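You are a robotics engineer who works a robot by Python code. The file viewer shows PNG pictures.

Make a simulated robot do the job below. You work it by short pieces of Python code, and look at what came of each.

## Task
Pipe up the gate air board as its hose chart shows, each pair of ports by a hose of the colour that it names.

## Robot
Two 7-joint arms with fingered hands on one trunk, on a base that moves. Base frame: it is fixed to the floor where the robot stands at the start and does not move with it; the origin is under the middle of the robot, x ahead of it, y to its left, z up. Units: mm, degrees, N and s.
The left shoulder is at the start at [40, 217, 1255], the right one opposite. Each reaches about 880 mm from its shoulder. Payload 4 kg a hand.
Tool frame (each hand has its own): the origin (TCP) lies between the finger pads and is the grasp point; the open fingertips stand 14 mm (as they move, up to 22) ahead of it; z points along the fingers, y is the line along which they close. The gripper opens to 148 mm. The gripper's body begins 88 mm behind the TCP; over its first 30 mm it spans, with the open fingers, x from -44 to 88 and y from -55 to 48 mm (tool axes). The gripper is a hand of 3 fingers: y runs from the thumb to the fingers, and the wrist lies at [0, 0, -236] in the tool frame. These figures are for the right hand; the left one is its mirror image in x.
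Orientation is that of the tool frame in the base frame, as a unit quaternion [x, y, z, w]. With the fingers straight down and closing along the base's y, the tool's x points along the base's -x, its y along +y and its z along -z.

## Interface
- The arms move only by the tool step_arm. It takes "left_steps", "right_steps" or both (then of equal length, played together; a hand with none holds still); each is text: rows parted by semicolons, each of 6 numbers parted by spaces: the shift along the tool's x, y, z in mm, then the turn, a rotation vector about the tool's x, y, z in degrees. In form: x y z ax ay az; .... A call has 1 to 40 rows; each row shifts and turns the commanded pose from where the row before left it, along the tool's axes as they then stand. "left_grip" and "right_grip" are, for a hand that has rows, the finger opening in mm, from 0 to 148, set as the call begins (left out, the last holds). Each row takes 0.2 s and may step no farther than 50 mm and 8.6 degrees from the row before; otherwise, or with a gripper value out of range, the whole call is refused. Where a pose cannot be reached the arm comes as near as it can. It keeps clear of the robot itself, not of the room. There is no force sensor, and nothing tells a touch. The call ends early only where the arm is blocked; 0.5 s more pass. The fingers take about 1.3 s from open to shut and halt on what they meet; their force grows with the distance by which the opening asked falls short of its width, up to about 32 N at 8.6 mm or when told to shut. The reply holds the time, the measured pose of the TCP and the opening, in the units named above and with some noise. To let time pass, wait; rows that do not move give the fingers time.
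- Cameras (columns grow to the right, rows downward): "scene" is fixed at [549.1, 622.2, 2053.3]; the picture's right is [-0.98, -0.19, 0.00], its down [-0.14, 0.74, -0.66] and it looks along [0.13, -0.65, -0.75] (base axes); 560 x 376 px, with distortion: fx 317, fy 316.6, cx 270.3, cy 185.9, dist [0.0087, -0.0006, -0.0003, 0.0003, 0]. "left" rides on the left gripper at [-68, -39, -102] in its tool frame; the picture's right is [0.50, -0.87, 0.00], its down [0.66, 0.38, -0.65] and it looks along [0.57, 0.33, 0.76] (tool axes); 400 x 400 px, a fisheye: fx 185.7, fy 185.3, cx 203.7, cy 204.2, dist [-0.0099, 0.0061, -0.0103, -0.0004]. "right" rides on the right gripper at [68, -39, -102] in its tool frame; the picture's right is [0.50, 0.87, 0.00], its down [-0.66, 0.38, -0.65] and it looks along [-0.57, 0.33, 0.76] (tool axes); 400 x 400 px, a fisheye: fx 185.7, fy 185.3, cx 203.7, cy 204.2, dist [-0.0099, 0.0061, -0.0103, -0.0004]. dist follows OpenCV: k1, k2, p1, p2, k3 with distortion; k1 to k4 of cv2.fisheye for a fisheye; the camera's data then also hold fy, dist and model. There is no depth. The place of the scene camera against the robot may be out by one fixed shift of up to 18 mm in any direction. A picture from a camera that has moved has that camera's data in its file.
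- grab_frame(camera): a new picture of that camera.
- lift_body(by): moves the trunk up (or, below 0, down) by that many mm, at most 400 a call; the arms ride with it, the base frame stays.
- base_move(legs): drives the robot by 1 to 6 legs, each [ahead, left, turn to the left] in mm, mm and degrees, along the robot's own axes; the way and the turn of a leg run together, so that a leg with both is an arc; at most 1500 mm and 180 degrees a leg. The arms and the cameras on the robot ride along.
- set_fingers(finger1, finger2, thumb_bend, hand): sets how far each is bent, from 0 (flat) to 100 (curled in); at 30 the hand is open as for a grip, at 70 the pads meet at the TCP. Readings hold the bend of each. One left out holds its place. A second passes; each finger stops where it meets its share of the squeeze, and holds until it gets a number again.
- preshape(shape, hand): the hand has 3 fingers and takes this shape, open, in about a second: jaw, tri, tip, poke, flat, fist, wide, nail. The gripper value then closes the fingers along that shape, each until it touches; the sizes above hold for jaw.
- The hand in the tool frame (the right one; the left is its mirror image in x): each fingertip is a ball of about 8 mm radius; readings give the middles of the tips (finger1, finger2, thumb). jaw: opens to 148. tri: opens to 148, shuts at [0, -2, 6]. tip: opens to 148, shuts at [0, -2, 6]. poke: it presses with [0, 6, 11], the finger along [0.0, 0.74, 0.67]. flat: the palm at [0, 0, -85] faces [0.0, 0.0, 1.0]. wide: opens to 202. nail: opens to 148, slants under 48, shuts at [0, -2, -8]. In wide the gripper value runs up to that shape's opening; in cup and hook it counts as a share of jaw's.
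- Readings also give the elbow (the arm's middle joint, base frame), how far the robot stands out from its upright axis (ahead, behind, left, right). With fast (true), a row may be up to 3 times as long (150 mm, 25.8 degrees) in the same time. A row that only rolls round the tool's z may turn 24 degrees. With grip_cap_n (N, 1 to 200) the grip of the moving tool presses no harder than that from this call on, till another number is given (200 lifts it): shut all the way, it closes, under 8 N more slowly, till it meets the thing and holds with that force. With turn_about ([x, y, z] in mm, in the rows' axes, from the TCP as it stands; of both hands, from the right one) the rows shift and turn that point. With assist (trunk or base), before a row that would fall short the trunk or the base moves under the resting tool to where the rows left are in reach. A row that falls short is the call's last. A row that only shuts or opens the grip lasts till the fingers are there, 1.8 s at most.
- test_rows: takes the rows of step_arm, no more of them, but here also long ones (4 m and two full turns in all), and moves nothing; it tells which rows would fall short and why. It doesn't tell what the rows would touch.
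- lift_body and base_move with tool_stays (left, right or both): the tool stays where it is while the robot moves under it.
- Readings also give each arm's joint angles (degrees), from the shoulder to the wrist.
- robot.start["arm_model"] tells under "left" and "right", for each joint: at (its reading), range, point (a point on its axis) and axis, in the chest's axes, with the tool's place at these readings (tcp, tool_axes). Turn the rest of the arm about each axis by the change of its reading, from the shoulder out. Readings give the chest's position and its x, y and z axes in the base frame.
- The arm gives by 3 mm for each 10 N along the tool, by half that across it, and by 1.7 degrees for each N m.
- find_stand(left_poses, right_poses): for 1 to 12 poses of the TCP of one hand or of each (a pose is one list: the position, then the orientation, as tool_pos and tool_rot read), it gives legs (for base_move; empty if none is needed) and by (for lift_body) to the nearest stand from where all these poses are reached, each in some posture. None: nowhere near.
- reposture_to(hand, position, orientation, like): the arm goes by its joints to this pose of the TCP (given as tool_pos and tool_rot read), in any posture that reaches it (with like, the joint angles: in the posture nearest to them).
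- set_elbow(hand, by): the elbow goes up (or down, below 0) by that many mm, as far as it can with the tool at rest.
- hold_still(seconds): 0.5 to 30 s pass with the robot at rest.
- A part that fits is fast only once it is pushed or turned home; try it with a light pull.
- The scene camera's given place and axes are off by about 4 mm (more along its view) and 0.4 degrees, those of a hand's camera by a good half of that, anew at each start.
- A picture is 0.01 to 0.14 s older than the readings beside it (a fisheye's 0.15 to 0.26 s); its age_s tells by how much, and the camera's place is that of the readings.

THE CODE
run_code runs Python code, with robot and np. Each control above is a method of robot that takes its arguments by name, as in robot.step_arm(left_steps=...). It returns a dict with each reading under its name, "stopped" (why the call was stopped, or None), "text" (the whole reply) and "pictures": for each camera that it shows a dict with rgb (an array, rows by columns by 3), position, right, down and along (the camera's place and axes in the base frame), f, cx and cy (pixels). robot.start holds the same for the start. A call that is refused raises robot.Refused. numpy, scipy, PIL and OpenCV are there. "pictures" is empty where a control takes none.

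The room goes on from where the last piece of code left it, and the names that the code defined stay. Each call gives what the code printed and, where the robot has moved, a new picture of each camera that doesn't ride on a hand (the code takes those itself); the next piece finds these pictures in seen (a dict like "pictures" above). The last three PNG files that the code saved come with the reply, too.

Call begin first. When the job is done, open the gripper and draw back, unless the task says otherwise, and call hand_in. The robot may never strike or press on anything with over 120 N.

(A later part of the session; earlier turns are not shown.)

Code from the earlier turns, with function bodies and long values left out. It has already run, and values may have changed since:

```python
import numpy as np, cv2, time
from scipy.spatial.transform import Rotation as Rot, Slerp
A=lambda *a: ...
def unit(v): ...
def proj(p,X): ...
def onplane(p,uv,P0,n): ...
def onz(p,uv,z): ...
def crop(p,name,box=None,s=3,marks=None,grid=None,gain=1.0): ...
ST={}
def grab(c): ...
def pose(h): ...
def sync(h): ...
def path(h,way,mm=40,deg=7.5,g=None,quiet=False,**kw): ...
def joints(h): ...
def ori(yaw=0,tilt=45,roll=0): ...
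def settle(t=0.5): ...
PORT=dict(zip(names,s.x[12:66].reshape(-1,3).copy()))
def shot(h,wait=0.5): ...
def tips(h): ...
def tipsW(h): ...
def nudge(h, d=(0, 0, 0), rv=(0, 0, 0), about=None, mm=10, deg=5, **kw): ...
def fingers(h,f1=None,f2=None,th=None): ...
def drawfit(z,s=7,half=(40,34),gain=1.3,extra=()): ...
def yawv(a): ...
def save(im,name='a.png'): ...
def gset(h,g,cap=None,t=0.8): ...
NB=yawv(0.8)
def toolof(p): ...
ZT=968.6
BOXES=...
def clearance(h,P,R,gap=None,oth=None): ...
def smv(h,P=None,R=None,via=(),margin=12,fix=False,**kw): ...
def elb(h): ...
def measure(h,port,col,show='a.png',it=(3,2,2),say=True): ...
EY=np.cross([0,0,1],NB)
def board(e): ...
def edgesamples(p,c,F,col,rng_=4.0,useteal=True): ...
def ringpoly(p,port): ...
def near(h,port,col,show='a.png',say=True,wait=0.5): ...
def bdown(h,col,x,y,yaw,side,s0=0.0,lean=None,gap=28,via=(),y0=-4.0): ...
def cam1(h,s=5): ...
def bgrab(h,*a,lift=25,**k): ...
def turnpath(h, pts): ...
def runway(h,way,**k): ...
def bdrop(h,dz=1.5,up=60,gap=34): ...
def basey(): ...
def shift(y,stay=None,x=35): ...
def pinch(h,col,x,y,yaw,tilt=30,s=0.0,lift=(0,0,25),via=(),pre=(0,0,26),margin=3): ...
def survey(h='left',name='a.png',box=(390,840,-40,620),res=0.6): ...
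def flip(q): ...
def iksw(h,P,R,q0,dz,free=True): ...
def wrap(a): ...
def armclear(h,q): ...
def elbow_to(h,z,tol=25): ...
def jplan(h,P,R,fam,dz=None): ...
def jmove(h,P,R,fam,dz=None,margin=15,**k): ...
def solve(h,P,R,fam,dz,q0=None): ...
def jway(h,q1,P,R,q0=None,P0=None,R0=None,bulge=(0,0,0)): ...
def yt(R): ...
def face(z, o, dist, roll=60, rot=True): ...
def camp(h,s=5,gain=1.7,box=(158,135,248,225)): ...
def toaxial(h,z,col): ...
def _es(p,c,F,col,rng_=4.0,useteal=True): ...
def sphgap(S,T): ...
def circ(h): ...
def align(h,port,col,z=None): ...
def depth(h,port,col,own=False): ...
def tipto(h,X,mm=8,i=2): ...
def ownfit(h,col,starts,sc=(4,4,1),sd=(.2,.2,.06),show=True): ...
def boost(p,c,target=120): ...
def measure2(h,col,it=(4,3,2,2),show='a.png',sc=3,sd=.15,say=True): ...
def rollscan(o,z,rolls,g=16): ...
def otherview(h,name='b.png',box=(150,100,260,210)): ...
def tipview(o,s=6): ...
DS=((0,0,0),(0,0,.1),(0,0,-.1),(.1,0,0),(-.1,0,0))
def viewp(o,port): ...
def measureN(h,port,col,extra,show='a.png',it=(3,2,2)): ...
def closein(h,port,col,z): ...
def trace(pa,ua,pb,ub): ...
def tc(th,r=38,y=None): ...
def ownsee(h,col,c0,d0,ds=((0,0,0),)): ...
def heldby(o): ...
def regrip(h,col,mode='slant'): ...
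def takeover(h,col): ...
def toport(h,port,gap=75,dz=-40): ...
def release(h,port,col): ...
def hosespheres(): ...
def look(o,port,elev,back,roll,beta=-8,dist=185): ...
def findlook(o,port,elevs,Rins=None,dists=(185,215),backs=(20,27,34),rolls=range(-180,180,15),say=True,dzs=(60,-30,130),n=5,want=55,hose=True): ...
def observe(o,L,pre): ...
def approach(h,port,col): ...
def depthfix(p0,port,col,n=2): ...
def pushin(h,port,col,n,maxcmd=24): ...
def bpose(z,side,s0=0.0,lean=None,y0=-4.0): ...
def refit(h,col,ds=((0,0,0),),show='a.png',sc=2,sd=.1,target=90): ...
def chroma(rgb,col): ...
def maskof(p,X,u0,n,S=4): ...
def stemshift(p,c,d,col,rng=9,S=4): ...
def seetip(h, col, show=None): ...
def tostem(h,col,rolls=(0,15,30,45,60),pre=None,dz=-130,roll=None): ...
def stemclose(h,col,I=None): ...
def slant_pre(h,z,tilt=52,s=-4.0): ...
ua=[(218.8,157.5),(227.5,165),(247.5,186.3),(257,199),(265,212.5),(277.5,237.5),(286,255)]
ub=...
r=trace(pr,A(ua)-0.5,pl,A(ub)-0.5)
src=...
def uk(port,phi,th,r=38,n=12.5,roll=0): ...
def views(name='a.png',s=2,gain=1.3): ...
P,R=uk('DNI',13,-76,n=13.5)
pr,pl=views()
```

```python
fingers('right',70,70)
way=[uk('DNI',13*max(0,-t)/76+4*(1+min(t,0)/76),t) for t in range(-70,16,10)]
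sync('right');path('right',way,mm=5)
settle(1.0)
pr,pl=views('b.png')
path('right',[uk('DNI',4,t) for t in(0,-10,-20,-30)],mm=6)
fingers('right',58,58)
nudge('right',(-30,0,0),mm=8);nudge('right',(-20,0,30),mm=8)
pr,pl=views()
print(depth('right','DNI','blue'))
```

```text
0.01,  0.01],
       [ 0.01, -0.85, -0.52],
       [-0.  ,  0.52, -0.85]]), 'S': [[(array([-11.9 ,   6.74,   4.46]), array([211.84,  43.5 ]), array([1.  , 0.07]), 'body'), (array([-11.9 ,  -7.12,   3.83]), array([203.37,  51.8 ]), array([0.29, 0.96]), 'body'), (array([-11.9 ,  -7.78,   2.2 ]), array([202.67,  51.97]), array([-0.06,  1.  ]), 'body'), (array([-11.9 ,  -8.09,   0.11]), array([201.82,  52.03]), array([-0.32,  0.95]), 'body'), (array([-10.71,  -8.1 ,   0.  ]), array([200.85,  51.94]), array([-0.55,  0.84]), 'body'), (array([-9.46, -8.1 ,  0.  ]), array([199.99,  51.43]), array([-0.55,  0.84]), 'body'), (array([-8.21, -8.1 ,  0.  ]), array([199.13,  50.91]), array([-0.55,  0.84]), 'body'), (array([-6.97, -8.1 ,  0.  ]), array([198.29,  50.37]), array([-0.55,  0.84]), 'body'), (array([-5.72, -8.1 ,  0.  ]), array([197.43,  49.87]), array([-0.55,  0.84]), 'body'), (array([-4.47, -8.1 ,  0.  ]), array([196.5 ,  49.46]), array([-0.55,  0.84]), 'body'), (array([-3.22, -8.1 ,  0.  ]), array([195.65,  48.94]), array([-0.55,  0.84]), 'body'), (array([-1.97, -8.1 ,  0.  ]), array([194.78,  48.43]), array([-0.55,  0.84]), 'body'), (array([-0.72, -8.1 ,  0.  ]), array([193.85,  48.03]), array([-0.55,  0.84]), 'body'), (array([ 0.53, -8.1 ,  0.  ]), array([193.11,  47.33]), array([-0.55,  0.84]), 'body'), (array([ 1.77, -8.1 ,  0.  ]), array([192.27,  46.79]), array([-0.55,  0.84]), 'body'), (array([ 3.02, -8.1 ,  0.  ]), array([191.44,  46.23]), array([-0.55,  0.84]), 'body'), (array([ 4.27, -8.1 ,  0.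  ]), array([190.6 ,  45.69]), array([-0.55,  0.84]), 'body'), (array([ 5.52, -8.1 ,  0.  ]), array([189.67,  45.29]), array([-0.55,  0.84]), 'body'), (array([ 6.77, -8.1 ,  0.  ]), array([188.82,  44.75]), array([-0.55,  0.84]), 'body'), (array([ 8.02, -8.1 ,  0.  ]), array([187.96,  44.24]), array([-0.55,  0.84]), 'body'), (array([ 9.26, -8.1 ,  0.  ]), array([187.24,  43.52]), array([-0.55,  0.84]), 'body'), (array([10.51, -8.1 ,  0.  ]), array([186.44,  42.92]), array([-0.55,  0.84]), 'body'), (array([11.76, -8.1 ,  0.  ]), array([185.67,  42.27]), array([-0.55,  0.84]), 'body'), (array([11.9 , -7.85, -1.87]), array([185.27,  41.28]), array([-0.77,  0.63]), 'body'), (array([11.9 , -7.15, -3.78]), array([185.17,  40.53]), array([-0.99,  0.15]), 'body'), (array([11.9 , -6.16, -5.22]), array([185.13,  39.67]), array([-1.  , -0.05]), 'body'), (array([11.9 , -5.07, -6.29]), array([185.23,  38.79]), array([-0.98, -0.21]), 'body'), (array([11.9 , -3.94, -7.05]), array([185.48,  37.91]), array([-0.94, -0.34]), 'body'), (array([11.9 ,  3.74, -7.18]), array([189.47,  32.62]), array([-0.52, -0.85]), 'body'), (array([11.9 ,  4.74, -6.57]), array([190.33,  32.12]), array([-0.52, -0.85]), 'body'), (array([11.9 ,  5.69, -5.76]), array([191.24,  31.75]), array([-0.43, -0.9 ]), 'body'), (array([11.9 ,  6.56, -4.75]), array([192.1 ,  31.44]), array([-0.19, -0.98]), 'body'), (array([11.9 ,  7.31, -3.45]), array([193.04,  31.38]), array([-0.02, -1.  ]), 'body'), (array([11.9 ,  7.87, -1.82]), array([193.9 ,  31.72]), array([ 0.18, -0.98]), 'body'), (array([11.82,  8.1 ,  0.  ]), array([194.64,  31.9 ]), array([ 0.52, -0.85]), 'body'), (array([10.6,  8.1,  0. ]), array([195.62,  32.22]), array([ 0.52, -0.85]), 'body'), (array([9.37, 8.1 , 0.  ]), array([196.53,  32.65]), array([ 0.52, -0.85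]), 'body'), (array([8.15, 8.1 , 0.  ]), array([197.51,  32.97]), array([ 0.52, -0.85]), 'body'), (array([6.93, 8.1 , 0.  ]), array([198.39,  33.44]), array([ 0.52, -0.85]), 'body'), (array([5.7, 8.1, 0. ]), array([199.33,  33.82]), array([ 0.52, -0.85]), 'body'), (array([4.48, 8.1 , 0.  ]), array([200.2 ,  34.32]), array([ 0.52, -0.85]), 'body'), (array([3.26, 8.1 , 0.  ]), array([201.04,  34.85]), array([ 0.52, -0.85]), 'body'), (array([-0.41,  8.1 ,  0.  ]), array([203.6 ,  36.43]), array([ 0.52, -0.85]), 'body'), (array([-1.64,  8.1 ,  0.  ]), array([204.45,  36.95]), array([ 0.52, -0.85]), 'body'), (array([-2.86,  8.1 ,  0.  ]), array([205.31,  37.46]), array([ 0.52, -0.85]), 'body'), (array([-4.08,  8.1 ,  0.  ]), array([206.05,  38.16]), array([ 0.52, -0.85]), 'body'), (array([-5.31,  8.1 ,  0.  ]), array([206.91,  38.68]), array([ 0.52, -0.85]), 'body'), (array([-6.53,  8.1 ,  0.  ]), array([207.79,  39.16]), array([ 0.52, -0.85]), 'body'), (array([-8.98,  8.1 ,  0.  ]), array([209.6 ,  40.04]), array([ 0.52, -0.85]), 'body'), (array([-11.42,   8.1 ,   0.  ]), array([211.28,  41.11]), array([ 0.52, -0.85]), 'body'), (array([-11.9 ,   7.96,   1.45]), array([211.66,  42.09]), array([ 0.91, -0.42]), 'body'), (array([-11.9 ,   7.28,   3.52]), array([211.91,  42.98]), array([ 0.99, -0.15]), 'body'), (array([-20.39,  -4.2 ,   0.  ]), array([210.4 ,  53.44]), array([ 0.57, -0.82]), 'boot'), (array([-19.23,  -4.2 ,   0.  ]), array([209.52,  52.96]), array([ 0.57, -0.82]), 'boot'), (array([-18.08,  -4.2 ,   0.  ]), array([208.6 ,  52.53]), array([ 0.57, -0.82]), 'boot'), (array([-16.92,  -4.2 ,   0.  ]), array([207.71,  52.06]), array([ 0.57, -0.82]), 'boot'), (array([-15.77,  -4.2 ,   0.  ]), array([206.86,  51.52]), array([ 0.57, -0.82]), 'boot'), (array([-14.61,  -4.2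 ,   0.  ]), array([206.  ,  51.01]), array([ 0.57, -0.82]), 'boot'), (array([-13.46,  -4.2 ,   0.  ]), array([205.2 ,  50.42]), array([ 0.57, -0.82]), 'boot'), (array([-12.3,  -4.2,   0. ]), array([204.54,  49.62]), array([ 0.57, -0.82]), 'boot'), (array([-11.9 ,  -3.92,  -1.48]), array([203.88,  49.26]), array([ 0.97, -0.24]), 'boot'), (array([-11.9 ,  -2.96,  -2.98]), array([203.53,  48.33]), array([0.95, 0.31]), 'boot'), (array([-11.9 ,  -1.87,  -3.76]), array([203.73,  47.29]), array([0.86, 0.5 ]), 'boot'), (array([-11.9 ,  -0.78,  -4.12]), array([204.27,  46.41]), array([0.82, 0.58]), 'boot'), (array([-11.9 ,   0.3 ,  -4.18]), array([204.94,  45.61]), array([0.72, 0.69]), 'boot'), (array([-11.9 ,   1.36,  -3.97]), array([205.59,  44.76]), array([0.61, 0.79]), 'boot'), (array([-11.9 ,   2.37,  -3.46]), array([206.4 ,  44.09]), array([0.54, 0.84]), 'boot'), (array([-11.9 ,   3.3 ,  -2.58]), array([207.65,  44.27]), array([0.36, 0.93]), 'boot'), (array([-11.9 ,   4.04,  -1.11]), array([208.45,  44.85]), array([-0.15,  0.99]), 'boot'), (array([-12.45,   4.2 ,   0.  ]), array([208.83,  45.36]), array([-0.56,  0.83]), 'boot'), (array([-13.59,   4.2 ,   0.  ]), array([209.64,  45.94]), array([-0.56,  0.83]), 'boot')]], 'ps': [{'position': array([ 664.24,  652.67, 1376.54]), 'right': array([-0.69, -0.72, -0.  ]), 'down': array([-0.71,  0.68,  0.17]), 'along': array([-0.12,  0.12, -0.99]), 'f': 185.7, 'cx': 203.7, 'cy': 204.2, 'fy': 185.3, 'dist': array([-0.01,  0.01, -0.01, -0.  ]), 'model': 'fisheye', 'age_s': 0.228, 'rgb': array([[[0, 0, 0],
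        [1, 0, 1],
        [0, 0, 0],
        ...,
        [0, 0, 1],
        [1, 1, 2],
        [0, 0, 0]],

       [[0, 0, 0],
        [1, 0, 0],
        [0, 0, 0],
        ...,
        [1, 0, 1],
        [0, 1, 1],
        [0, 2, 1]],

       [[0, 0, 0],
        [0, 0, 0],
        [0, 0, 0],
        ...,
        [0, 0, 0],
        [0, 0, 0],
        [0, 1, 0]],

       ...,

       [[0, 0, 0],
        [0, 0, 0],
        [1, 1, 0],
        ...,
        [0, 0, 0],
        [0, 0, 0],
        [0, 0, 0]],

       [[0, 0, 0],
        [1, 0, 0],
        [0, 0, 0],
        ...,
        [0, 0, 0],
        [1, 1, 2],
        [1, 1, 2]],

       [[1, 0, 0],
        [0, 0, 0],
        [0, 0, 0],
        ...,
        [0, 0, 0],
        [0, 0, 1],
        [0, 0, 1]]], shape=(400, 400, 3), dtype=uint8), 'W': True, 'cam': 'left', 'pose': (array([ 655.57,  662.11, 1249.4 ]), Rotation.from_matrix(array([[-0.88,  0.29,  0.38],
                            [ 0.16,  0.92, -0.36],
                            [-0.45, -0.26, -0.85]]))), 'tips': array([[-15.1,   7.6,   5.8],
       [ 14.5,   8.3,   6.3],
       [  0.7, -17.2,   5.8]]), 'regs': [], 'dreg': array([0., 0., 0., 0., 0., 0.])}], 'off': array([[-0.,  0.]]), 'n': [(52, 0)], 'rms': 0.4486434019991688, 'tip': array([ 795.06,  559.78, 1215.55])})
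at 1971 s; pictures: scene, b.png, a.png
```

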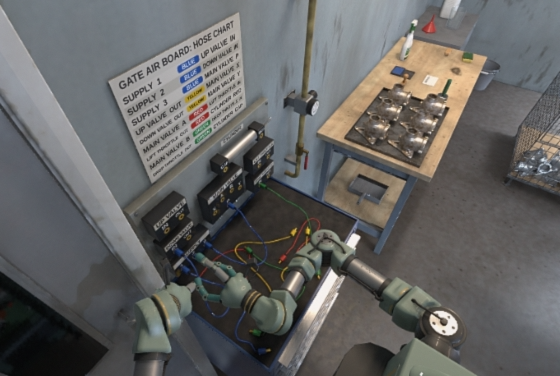

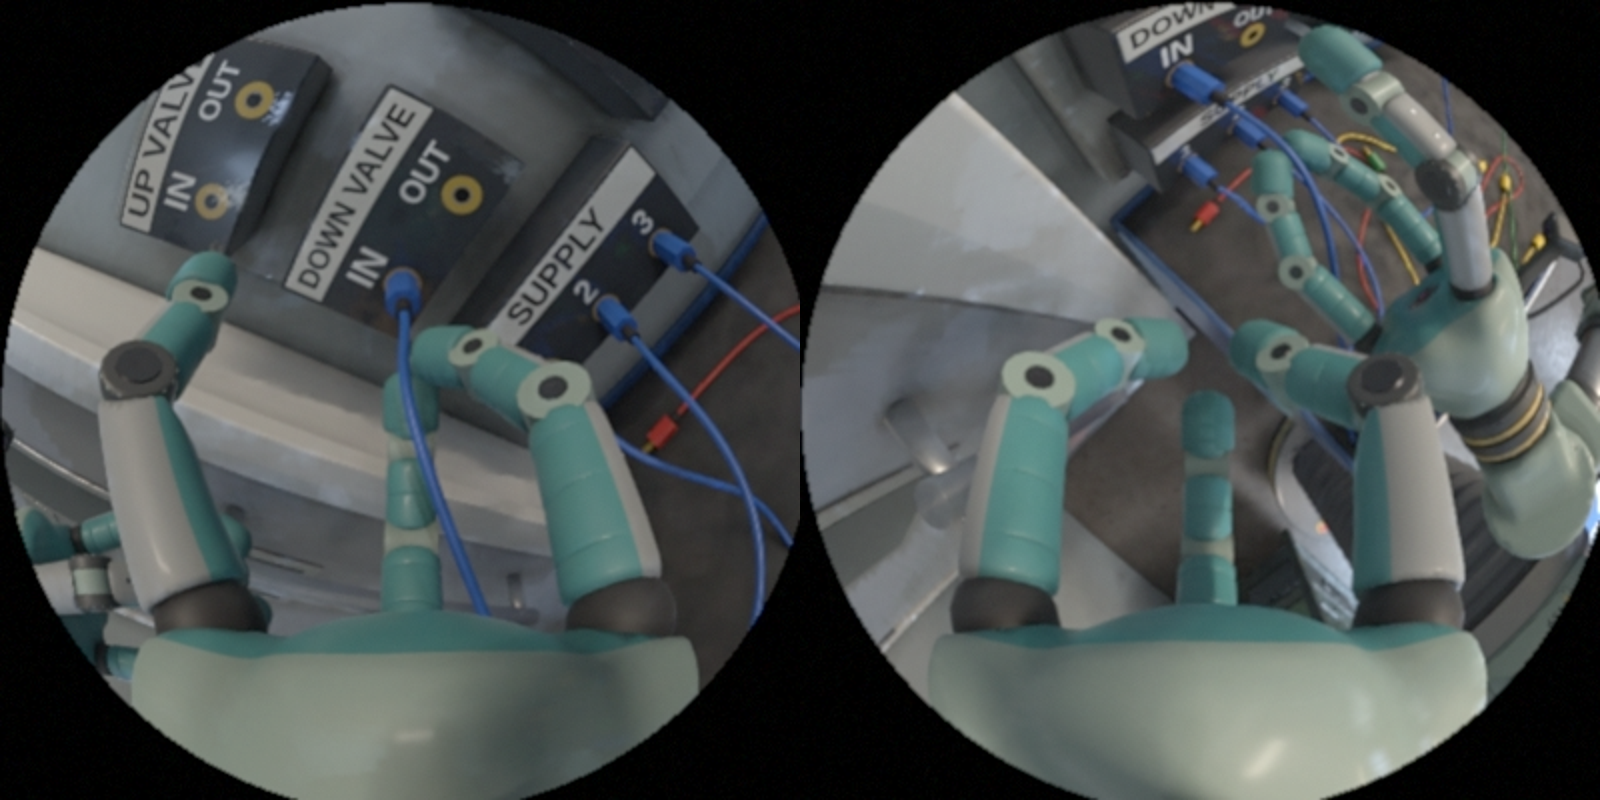

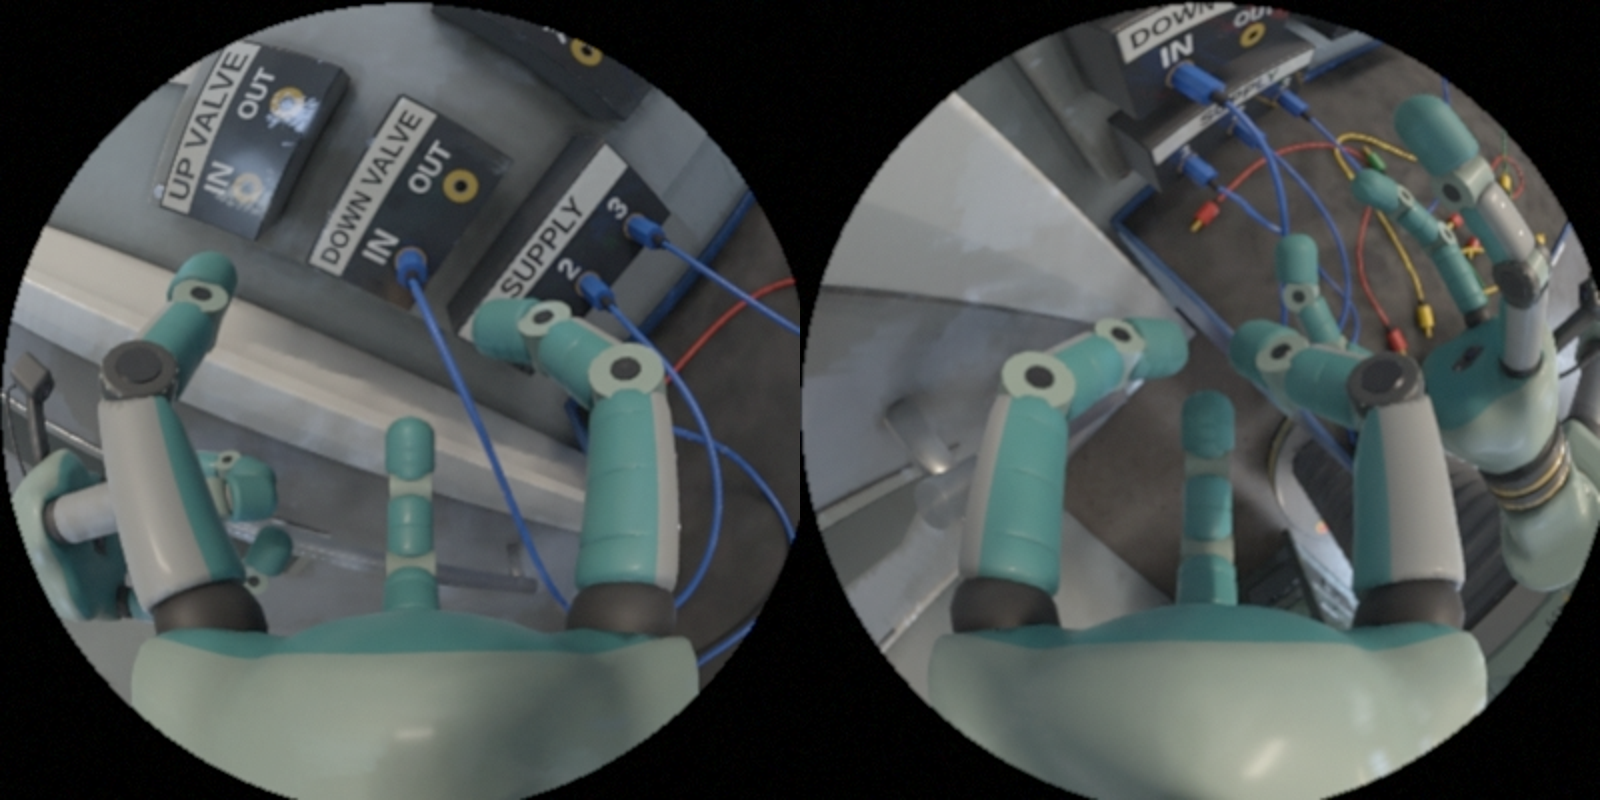

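```python
P,R=pose('left');smv('left',A(540,720,1290),R)
nudge('right',(-50,0,30),mm=15)
gset('right',40,t=0.5)
jmove('right',A(560,420,1230),ori(60,35),1,-20)
shift(300)
gset('right',148,t=0.6)
print(pose('right')[0],pose('left')[0])
survey('right')
pr,pl=views('b.png')
```

```text
left at [ 537.27  720.91 1293.1 ] err [-2.73  0.91  3.1 ] [0. 0. 0.] gap 19.5 q [125.  44. -93. 106. -97.  88. -65.]
q [  76.   16.  -73.  126.   42. -133.  -59.] -> [  82.   40.  -42.  101. -129.  121.  -43.] box [ 560.  420. 1230.] [ 612.  555. 1249.] hand clr {} arm clr {}
right at [ 559.92  422.31 1231.  ] err [-0.08  2.31  1.  ] [ 0.06 -0.3  -0.28] gap 39.7 q [ 120.   50. -102.  103.  -84.   73.  -30.]
elbow [ 293.52  108.01 1378.5 ]
base [ 37.73 300.97   0.  ] -23.6
[ 565.94  134.53 1229.8 ] [ 542.86  433.37 1293.6 ]
at 1991 s; pictures: scene, a.png, b.png
```

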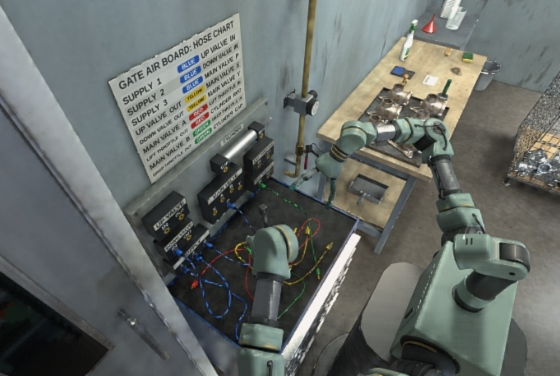

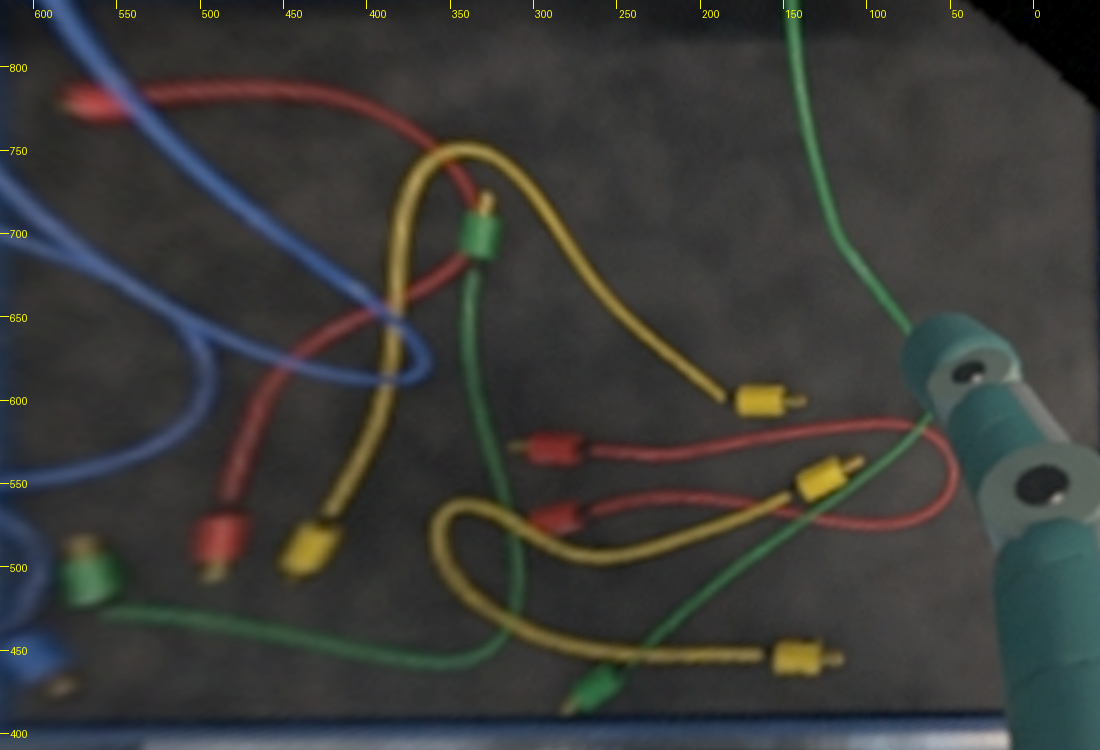

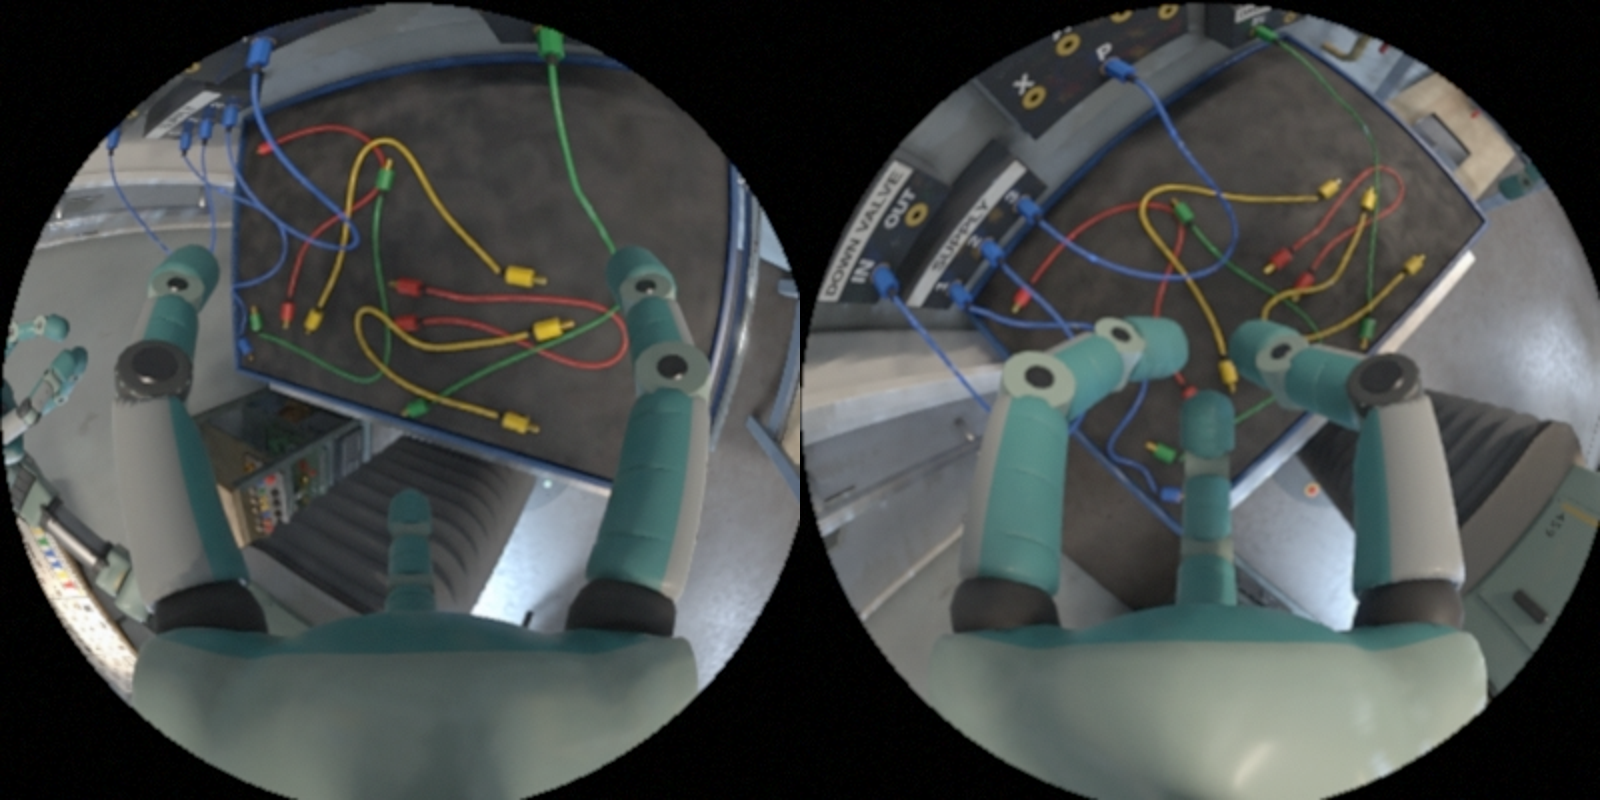

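```python
ps=grab('scene')
for zt in(800,900,1000): print(zt,[onz(ps,u,zt).round() for u in((318,135),(431,179),(486,57),(405,37))])
crop(ps,'a.png',(260,60,500,300),s=4,grid=20)
crop(pl,'b.png',(250,20,400,150),s=6,grid=20)
print(BOXES)
print(ST['text'][-900:])
```

```text
800 [array([ 867., -619.,  800.]), array([ 195., -638.,  800.]), array([  218., -2236.,   800.]), array([  878., -2230.,   800.])]
900 [array([ 819., -507.,  900.]), array([ 200., -524.,  900.]), array([  221., -1994.,   900.]), array([  829., -1989.,   900.])]
1000 [array([ 770., -395., 1000.]), array([ 205., -411., 1000.]), array([  224., -1753.,  1000.]), array([  779., -1749.,  1000.])]
{'tray': ((395, -45, 0), (840, 630, 960.6)), 'rimF': ((395, -45, 0), (408, 612, 972.6)), 'rimR': ((395, -45, 0), (840, -32, 972.6)), 'rimL': ((395, 614, 0), (840, 630, 972.6)), 'wall': ((828, -2000, 0), (1200, 2000, 3000)), 'blocksR': ((789, 20, 1085), (840, 165, 1280)), 'main': ((786, 220, 1158), (840, 405, 1298)), 'blocksL': ((783, 420, 1085), (840, 595, 1390)), 'cyl': ((786, 0, 1328), (840, 325, 1385)), 'door': ((730, 635, 0), (900, 1600, 2200)), 'handle': ((686, 760, 900), (760, 805, 1285))}
, 1293.6]
left_tool_rot: [0.307, 0.913, -0.201, 0.179]
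left_finger_gap: 19.5
left_shape: jaw
left_bend: [65.0, 65.0, 65.0]
left_fingertips: [[-15.1, 7.6, 5.8], [14.5, 8.3, 6.3], [0.7, -17.2, 5.8]]
left_joint angles: [125.2, 44.4, -93.0, 105.8, -96.8, 88.3, -64.8]
left_elbow: [581.4, 563.5, 1419.1]
right_tool_pos: [573.0, -100.3, 1229.9]
right_tool_rot: [0.852, -0.427, 0.138, -0.269]
right_finger_gap: 147.5
right_shape: jaw
right_bend: [30.0, 30.0, 30.0]
right_fingertips: [[70.7, 41.1, 6.5], [-71.6, 41.2, 6.1], [-0.6, -82.1, 6.2]]
right_joint angles: [120.1, 50.0, -101.9, 102.7, -84.2, 73.0, -29.8]
right_elbow: [203.0, -281.8, 1380.4]
trunk travel left (down, up): [-427.0, 79.0]
robot x, y, heading: [153.7, 261.7, -23.6]
stands out: [601.0, 276.0, 517.0, 551.0]
chest position: [157.6, 258.7, 1256.4]
chest axes: [[0.9155, -0.4024, -0.0042], [0.4024, 0.9155, 0.0002], [0.0038, -0.0019, 1.0]]
at 1991 s; pictures: a.png, b.png
```

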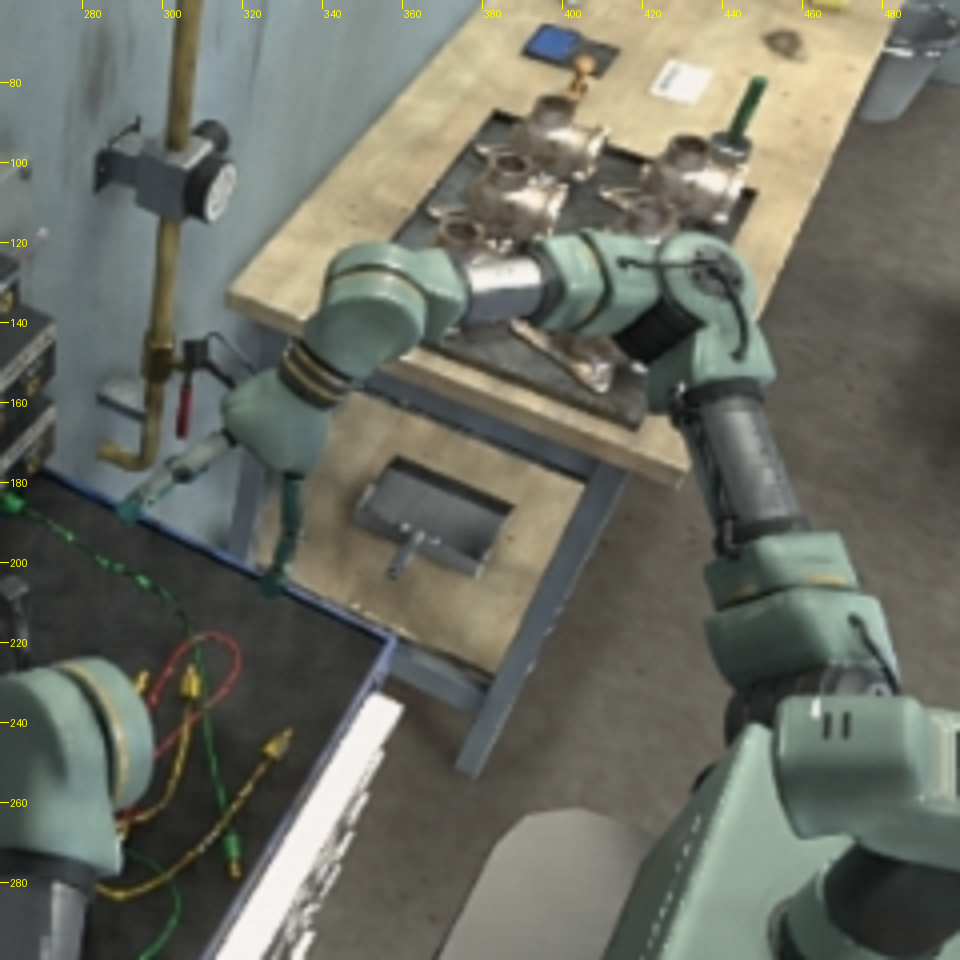

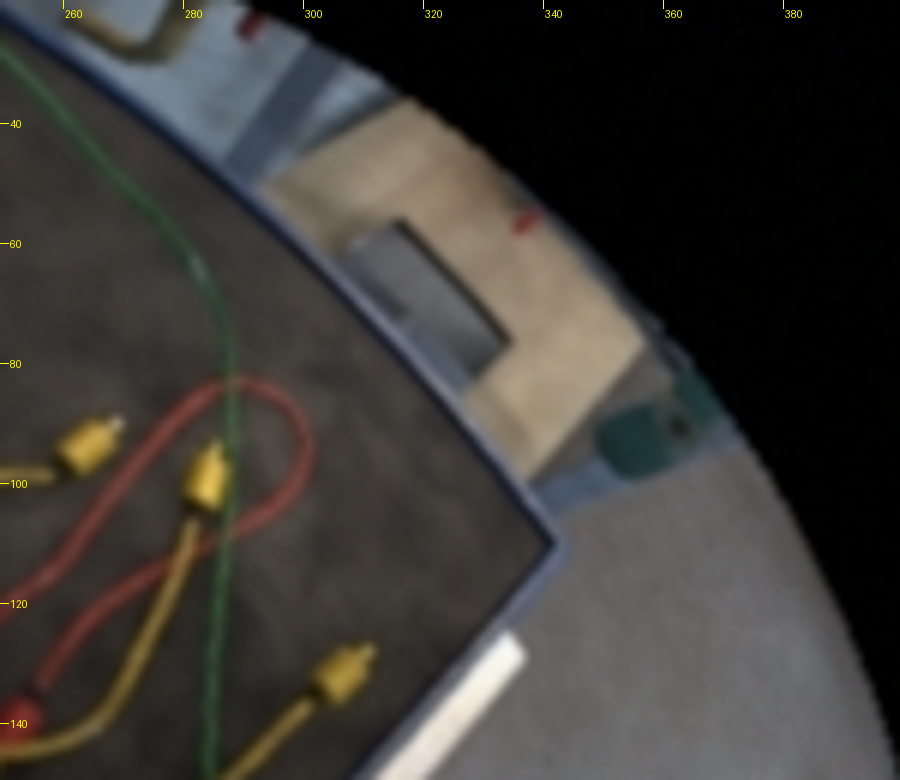

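```python
print([onplane(ps,u,(770,0,0),A(1,0,0)).round() for u in((305,105),(298,150),(296,174),(305,162))])
BOXES['table']=((190,-2000,0),(830,-490,915));BOXES['teapots']=((220,-2000,915),(780,-560,1080));BOXES['pipe']=((700,-330,850),(840,-90,2200))
gset('right',30,t=0.5)
smv('right',A(510,110,1230),pose('right')[1])
shift(150)
print(pose('right')[0],elb('right'),pose('left')[0],elb('left'))
OPT['nohose']=False
z=dict(c=A(599,163,ZT),d=yawv(-90));P,R=slant_pre('left',z,48,-4)
way,c,ac=jplan('left',P+A(-20,10,90),R,1,-20)
print(solve('left',P,R,1,-30,joints('left')))
```

```text
[array([ 770., -216., 1283.]), array([ 770., -189., 1052.]), array([ 770., -191.,  887.]), array([ 770., -279.,  901.])]
right at [ 508.43  107.8  1229.7 ] err [-1.57 -2.2  -0.3 ] [ 0.14 -0.08 -0.16] gap 29.8 q [ 123.   59. -101.  114.  -86.   75.  -26.]
base [ 31.16 150.39   0.  ] -23.7
[ 505.97  -42.75 1229.5 ] [ 249.02 -366.6  1369.8 ] [ 539.03  282.23 1293.6 ] [ 308.76  598.21 1416.6 ]
q [125.  44. -93. 106. -97.  88. -65.] -> [ 86.  36. -90.  89. -75.  61. -66.] box [ 549.  176. 1069.] [ 579.  256. 1237.] hand clr {} arm clr {}
(array([  86.36,   30.26, -107.03,   78.85,  -54.82,   47.88,  -81.43]), np.float64(39.96987350229722), array([ 405.5 ,  521.6 , 1227.61]))
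at 1997 s; pictures: scene
```

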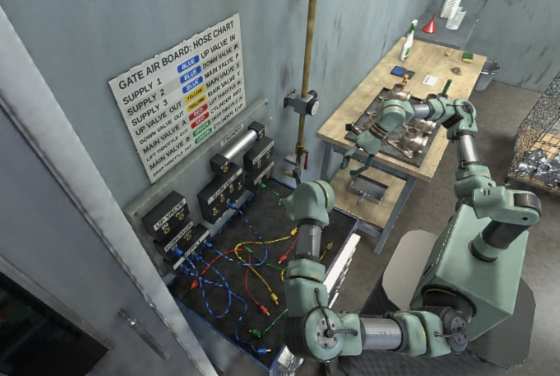

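```python
BOXES['pipe']=((700,-320,850),(840,-130,2200))
gset('left',44,cap=12,t=0.5)
z=dict(c=A(599,163,ZT),d=yawv(-90));P,R=slant_pre('left',z,50,-4)
jmove('left',P+A(-20,0,85),R,1,-20)
elbow_to('left',1230)
z=pinch('left','yellow',599,163,-90,tilt=50,s=-4)
```

```text
q [125.  44. -93. 106. -97.  88. -65.] -> [ 87.  36. -92.  89. -70.  57. -68.] box [ 550.  167. 1064.] [ 579.  254. 1236.] hand clr {} arm clr {}
left at [ 579.4  167.  1062.2] err [ 0.4   0.22 -1.9 ] [-0.15 -0.01 -0.13] gap 44.3 q [ 82.  36. -84.  90. -78.  61. -64.]
elbow [ 386.47  553.29 1214.4 ]
left at [ 600.18  168.54 1006.8 ] err [1.18 1.77 1.7 ] [-0.01  0.07 -0.02] gap 44.3 q [ 77.  34. -86.  82. -76.  60. -73.]
plug [600.2  160.78 968.58] yaw -93.0 [(50, 22)] rms 0.79
down [-0.05 -0.95  0.9 ] [-16.2   9.3   4.5  16.    8.    5.6  -0.2 -17.9   6.2]
closed [-14.3   5.7   6.   12.1   5.7   6.   -0.1  -9.2   6. ] [66.0, 67.0, 69.0]
held [-14.2   7.5   6.8  12.7   5.4   5.8   0.5  -6.4   4.4] [0.48 6.04 9.49] [ 0.   -0.63  0.77]
at 2023 s; pictures: scene, a.png
```

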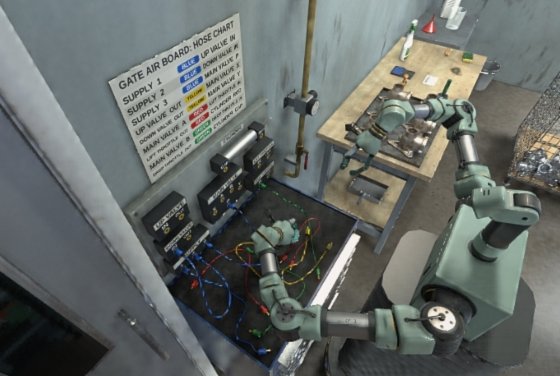

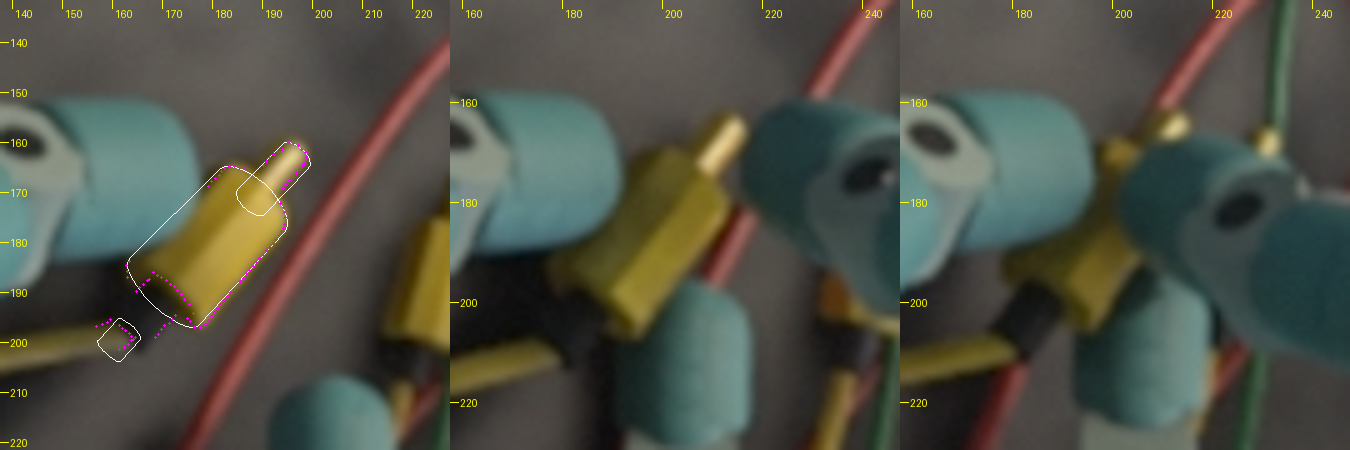

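```python
OPT['nohose']=True
smv('left',A(580,165,1040),ori(-91,50),mm=15)
p0=shot('left')
smv('left',A(560,180,1110),ori(-88,52),mm=20)
elbow_to('left',1220)
pr,pl=views('b.png')
P,R=pose('left');print(tips('left').ravel())
c,d,z=ownsee('left','yellow',P+R.apply([-0.5,5.5,12]),R.apply(unit([0,-.6,.8])),DS)
save(drawfit(z));print(d)
```

```text
left at [ 580.18  164.94 1040.4 ] err [ 0.18 -0.06  0.4 ] [ 0.04 -0.36 -0.26] gap 4.9 q [ 80.  35. -85.  88. -78.  60. -68.]
left at [ 560.43  179.95 1107.9 ] err [ 0.43 -0.05 -2.1 ] [0.06 0.28 0.02] gap 4.9 q [ 85.  41. -83.  98. -78.  60. -58.]
[-14.2   7.5   6.8  12.7   5.4   5.8   0.5  -6.4   4.4]
own view: plug at [ 1.27  6.93 11.65] [-0.05 -0.62  0.78] moved [-1.34  2.18 -0.51] size says -1.0 farther [(30, 24)] rms 0.40
[ 0.08 -1.    0.01]
at 2027 s; pictures: scene, b.png, a.png
```

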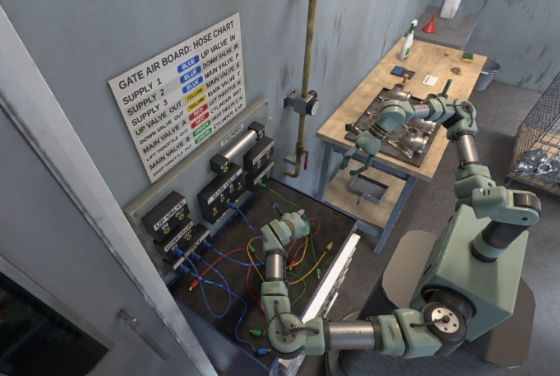

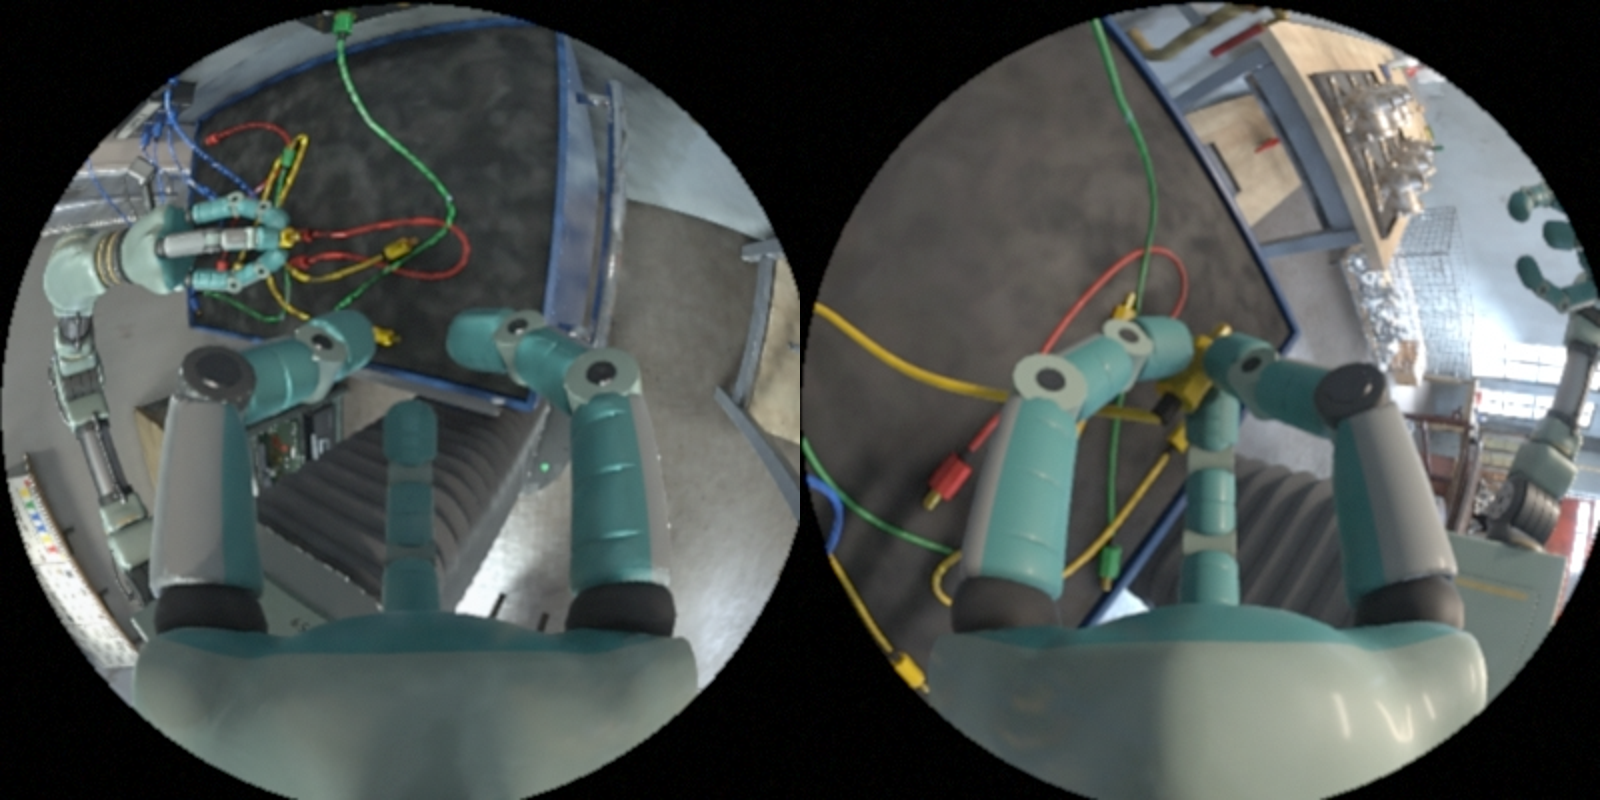

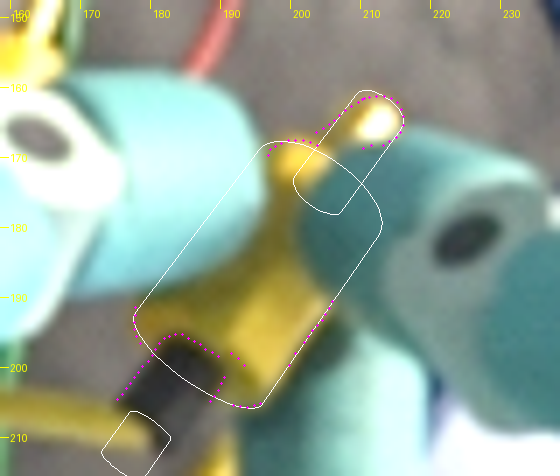

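```python
gset('right',19)
tostem('left','yellow',pre=A(490,basey()-170,1180))
```

```text
in hand [ 1.22  7.02 11.42] [-0.05 -0.62  0.78] [(28, 23)] world d [ 0.08 -1.    0.01]
rolls {0: -0.3, 15: 0.5, 30: 2.4, 45: 4.9, 60: 6.4} -> -30
right at [ 490.74  -19.26 1181.  ] err [0.74 0.26 1.  ] [-0.14  0.01  0.03] gap 20.0 q [ 118.   59. -102.  122.  -92.   67.  -16.]
q [ 118.   59. -102.  122.  -92.   67.  -16.] -> [  61.   43.  -68.   81.  -40.   71. -141.] box [ 496.  -13. 1107.] [ 554.   66. 1175.] hand clr {} arm clr {}
right at [ 553.72   65.57 1105.5 ] err [ 0.06 -0.67 -1.22] [ 0.13  0.01 -0.14] gap 20.0 q [  62.   44.  -70.   82.  -38.   70. -143.]
elbow [ 323.01 -303.05 1133.2 ]
right at [ 563.17  106.33 1095.7 ] err [-2.28  0.22 -0.62] [ 0.2   0.05 -0.1 ] gap 20.0 q [  62.   39.  -70.   80.  -39.   67. -141.]
tip in other [ 1.27 -1.43 43.61] shifts [ 0. -2.] [-0.75  1.  ] scores 0.43 0.84 off [-1.9   0.53]
tip in other [-0.95  1.25 22.26] shifts [-0.25 -1.75] [-0.25  0.75] scores 0.51 0.85 off [-1.59  0.33]
tip in other [-3.61  2.87  4.65] shifts [-0.75 -1.5 ] [3.   8.25] scores 0.47 0.81 off [1.39 5.38]
tip in other [ 3.36 -2.89  4.72] shifts [-0.75 -1.  ] [ 0.25 -0.5 ] scores 0.49 0.76 off [-1.19 -0.31]
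tip in other [-0.56  1.42 -1.27] shifts [-0.75 -1.  ] [1.   2.25] scores 0.49 0.88 off [-0.4   1.08]
tip in other [-1.05  1.36 -0.21] shifts [-1. -1.] [3.25 4.5 ] scores 0.50 0.92 off [1.67 2.25]
tip in other [-0.85  1.09  0.27] shifts [-1. -1.] [3.75 5.75] scores 0.49 0.89 off [2.2  2.88]
stem grip [ 7.9  5.8  5.2 -6.5  3.5  5.9 -0.5 -9.5  6.3] radius 9.1 e [-0.66  1.27  2.03]
at 2047 s; pictures: scene, a.png
```

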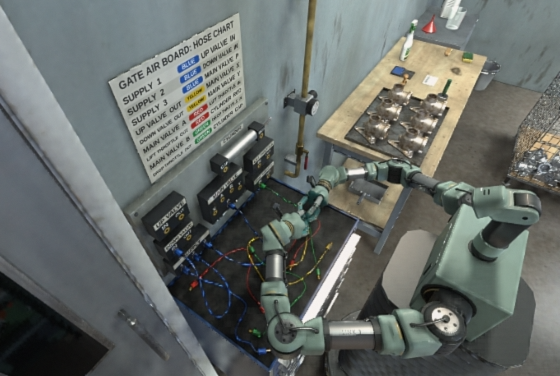

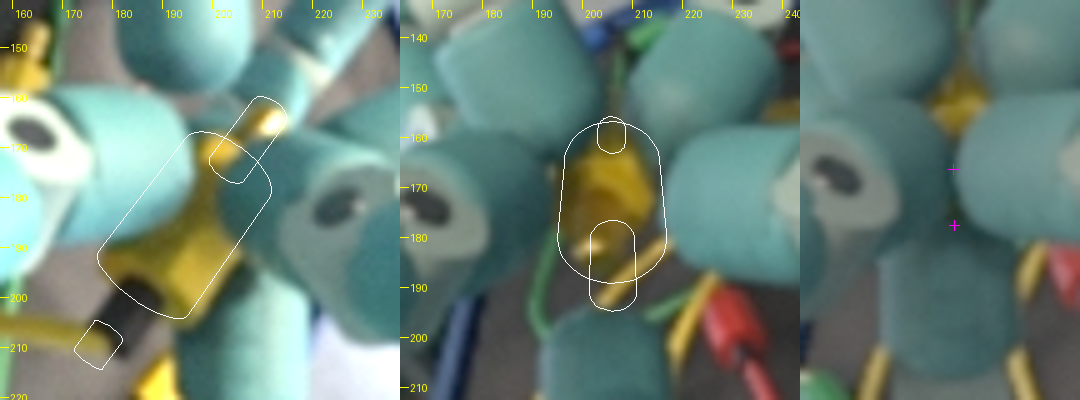

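```python
gset('right',21,cap=12,t=0.8)
def close2(s=10,half=26,gain=1.3,name='a.png',X=None):
    pr=shot('right');pl=shot('left',0);o=[]
    for p in(pr,pl):
        P,R=toolof(p);u=proj(p,P+R.apply([0,0,8]))[0].round()
        o.append(np.array(crop(p,None,(u[0]-half,u[1]-half,u[0]+half,u[1]+half),s=s,grid=5,gain=gain,marks=proj(p,[P,P+R.apply([0,0,14])]))))
    save(np.hstack(o),name);return pr,pl
pr,pl=close2(s=13,half=28)
print(tips('left').ravel())
```

```text
[-14.2   7.5   6.8  12.7   5.4   5.8   0.5  -6.4   4.4]
at 2050 s; pictures: scene, a.png
```

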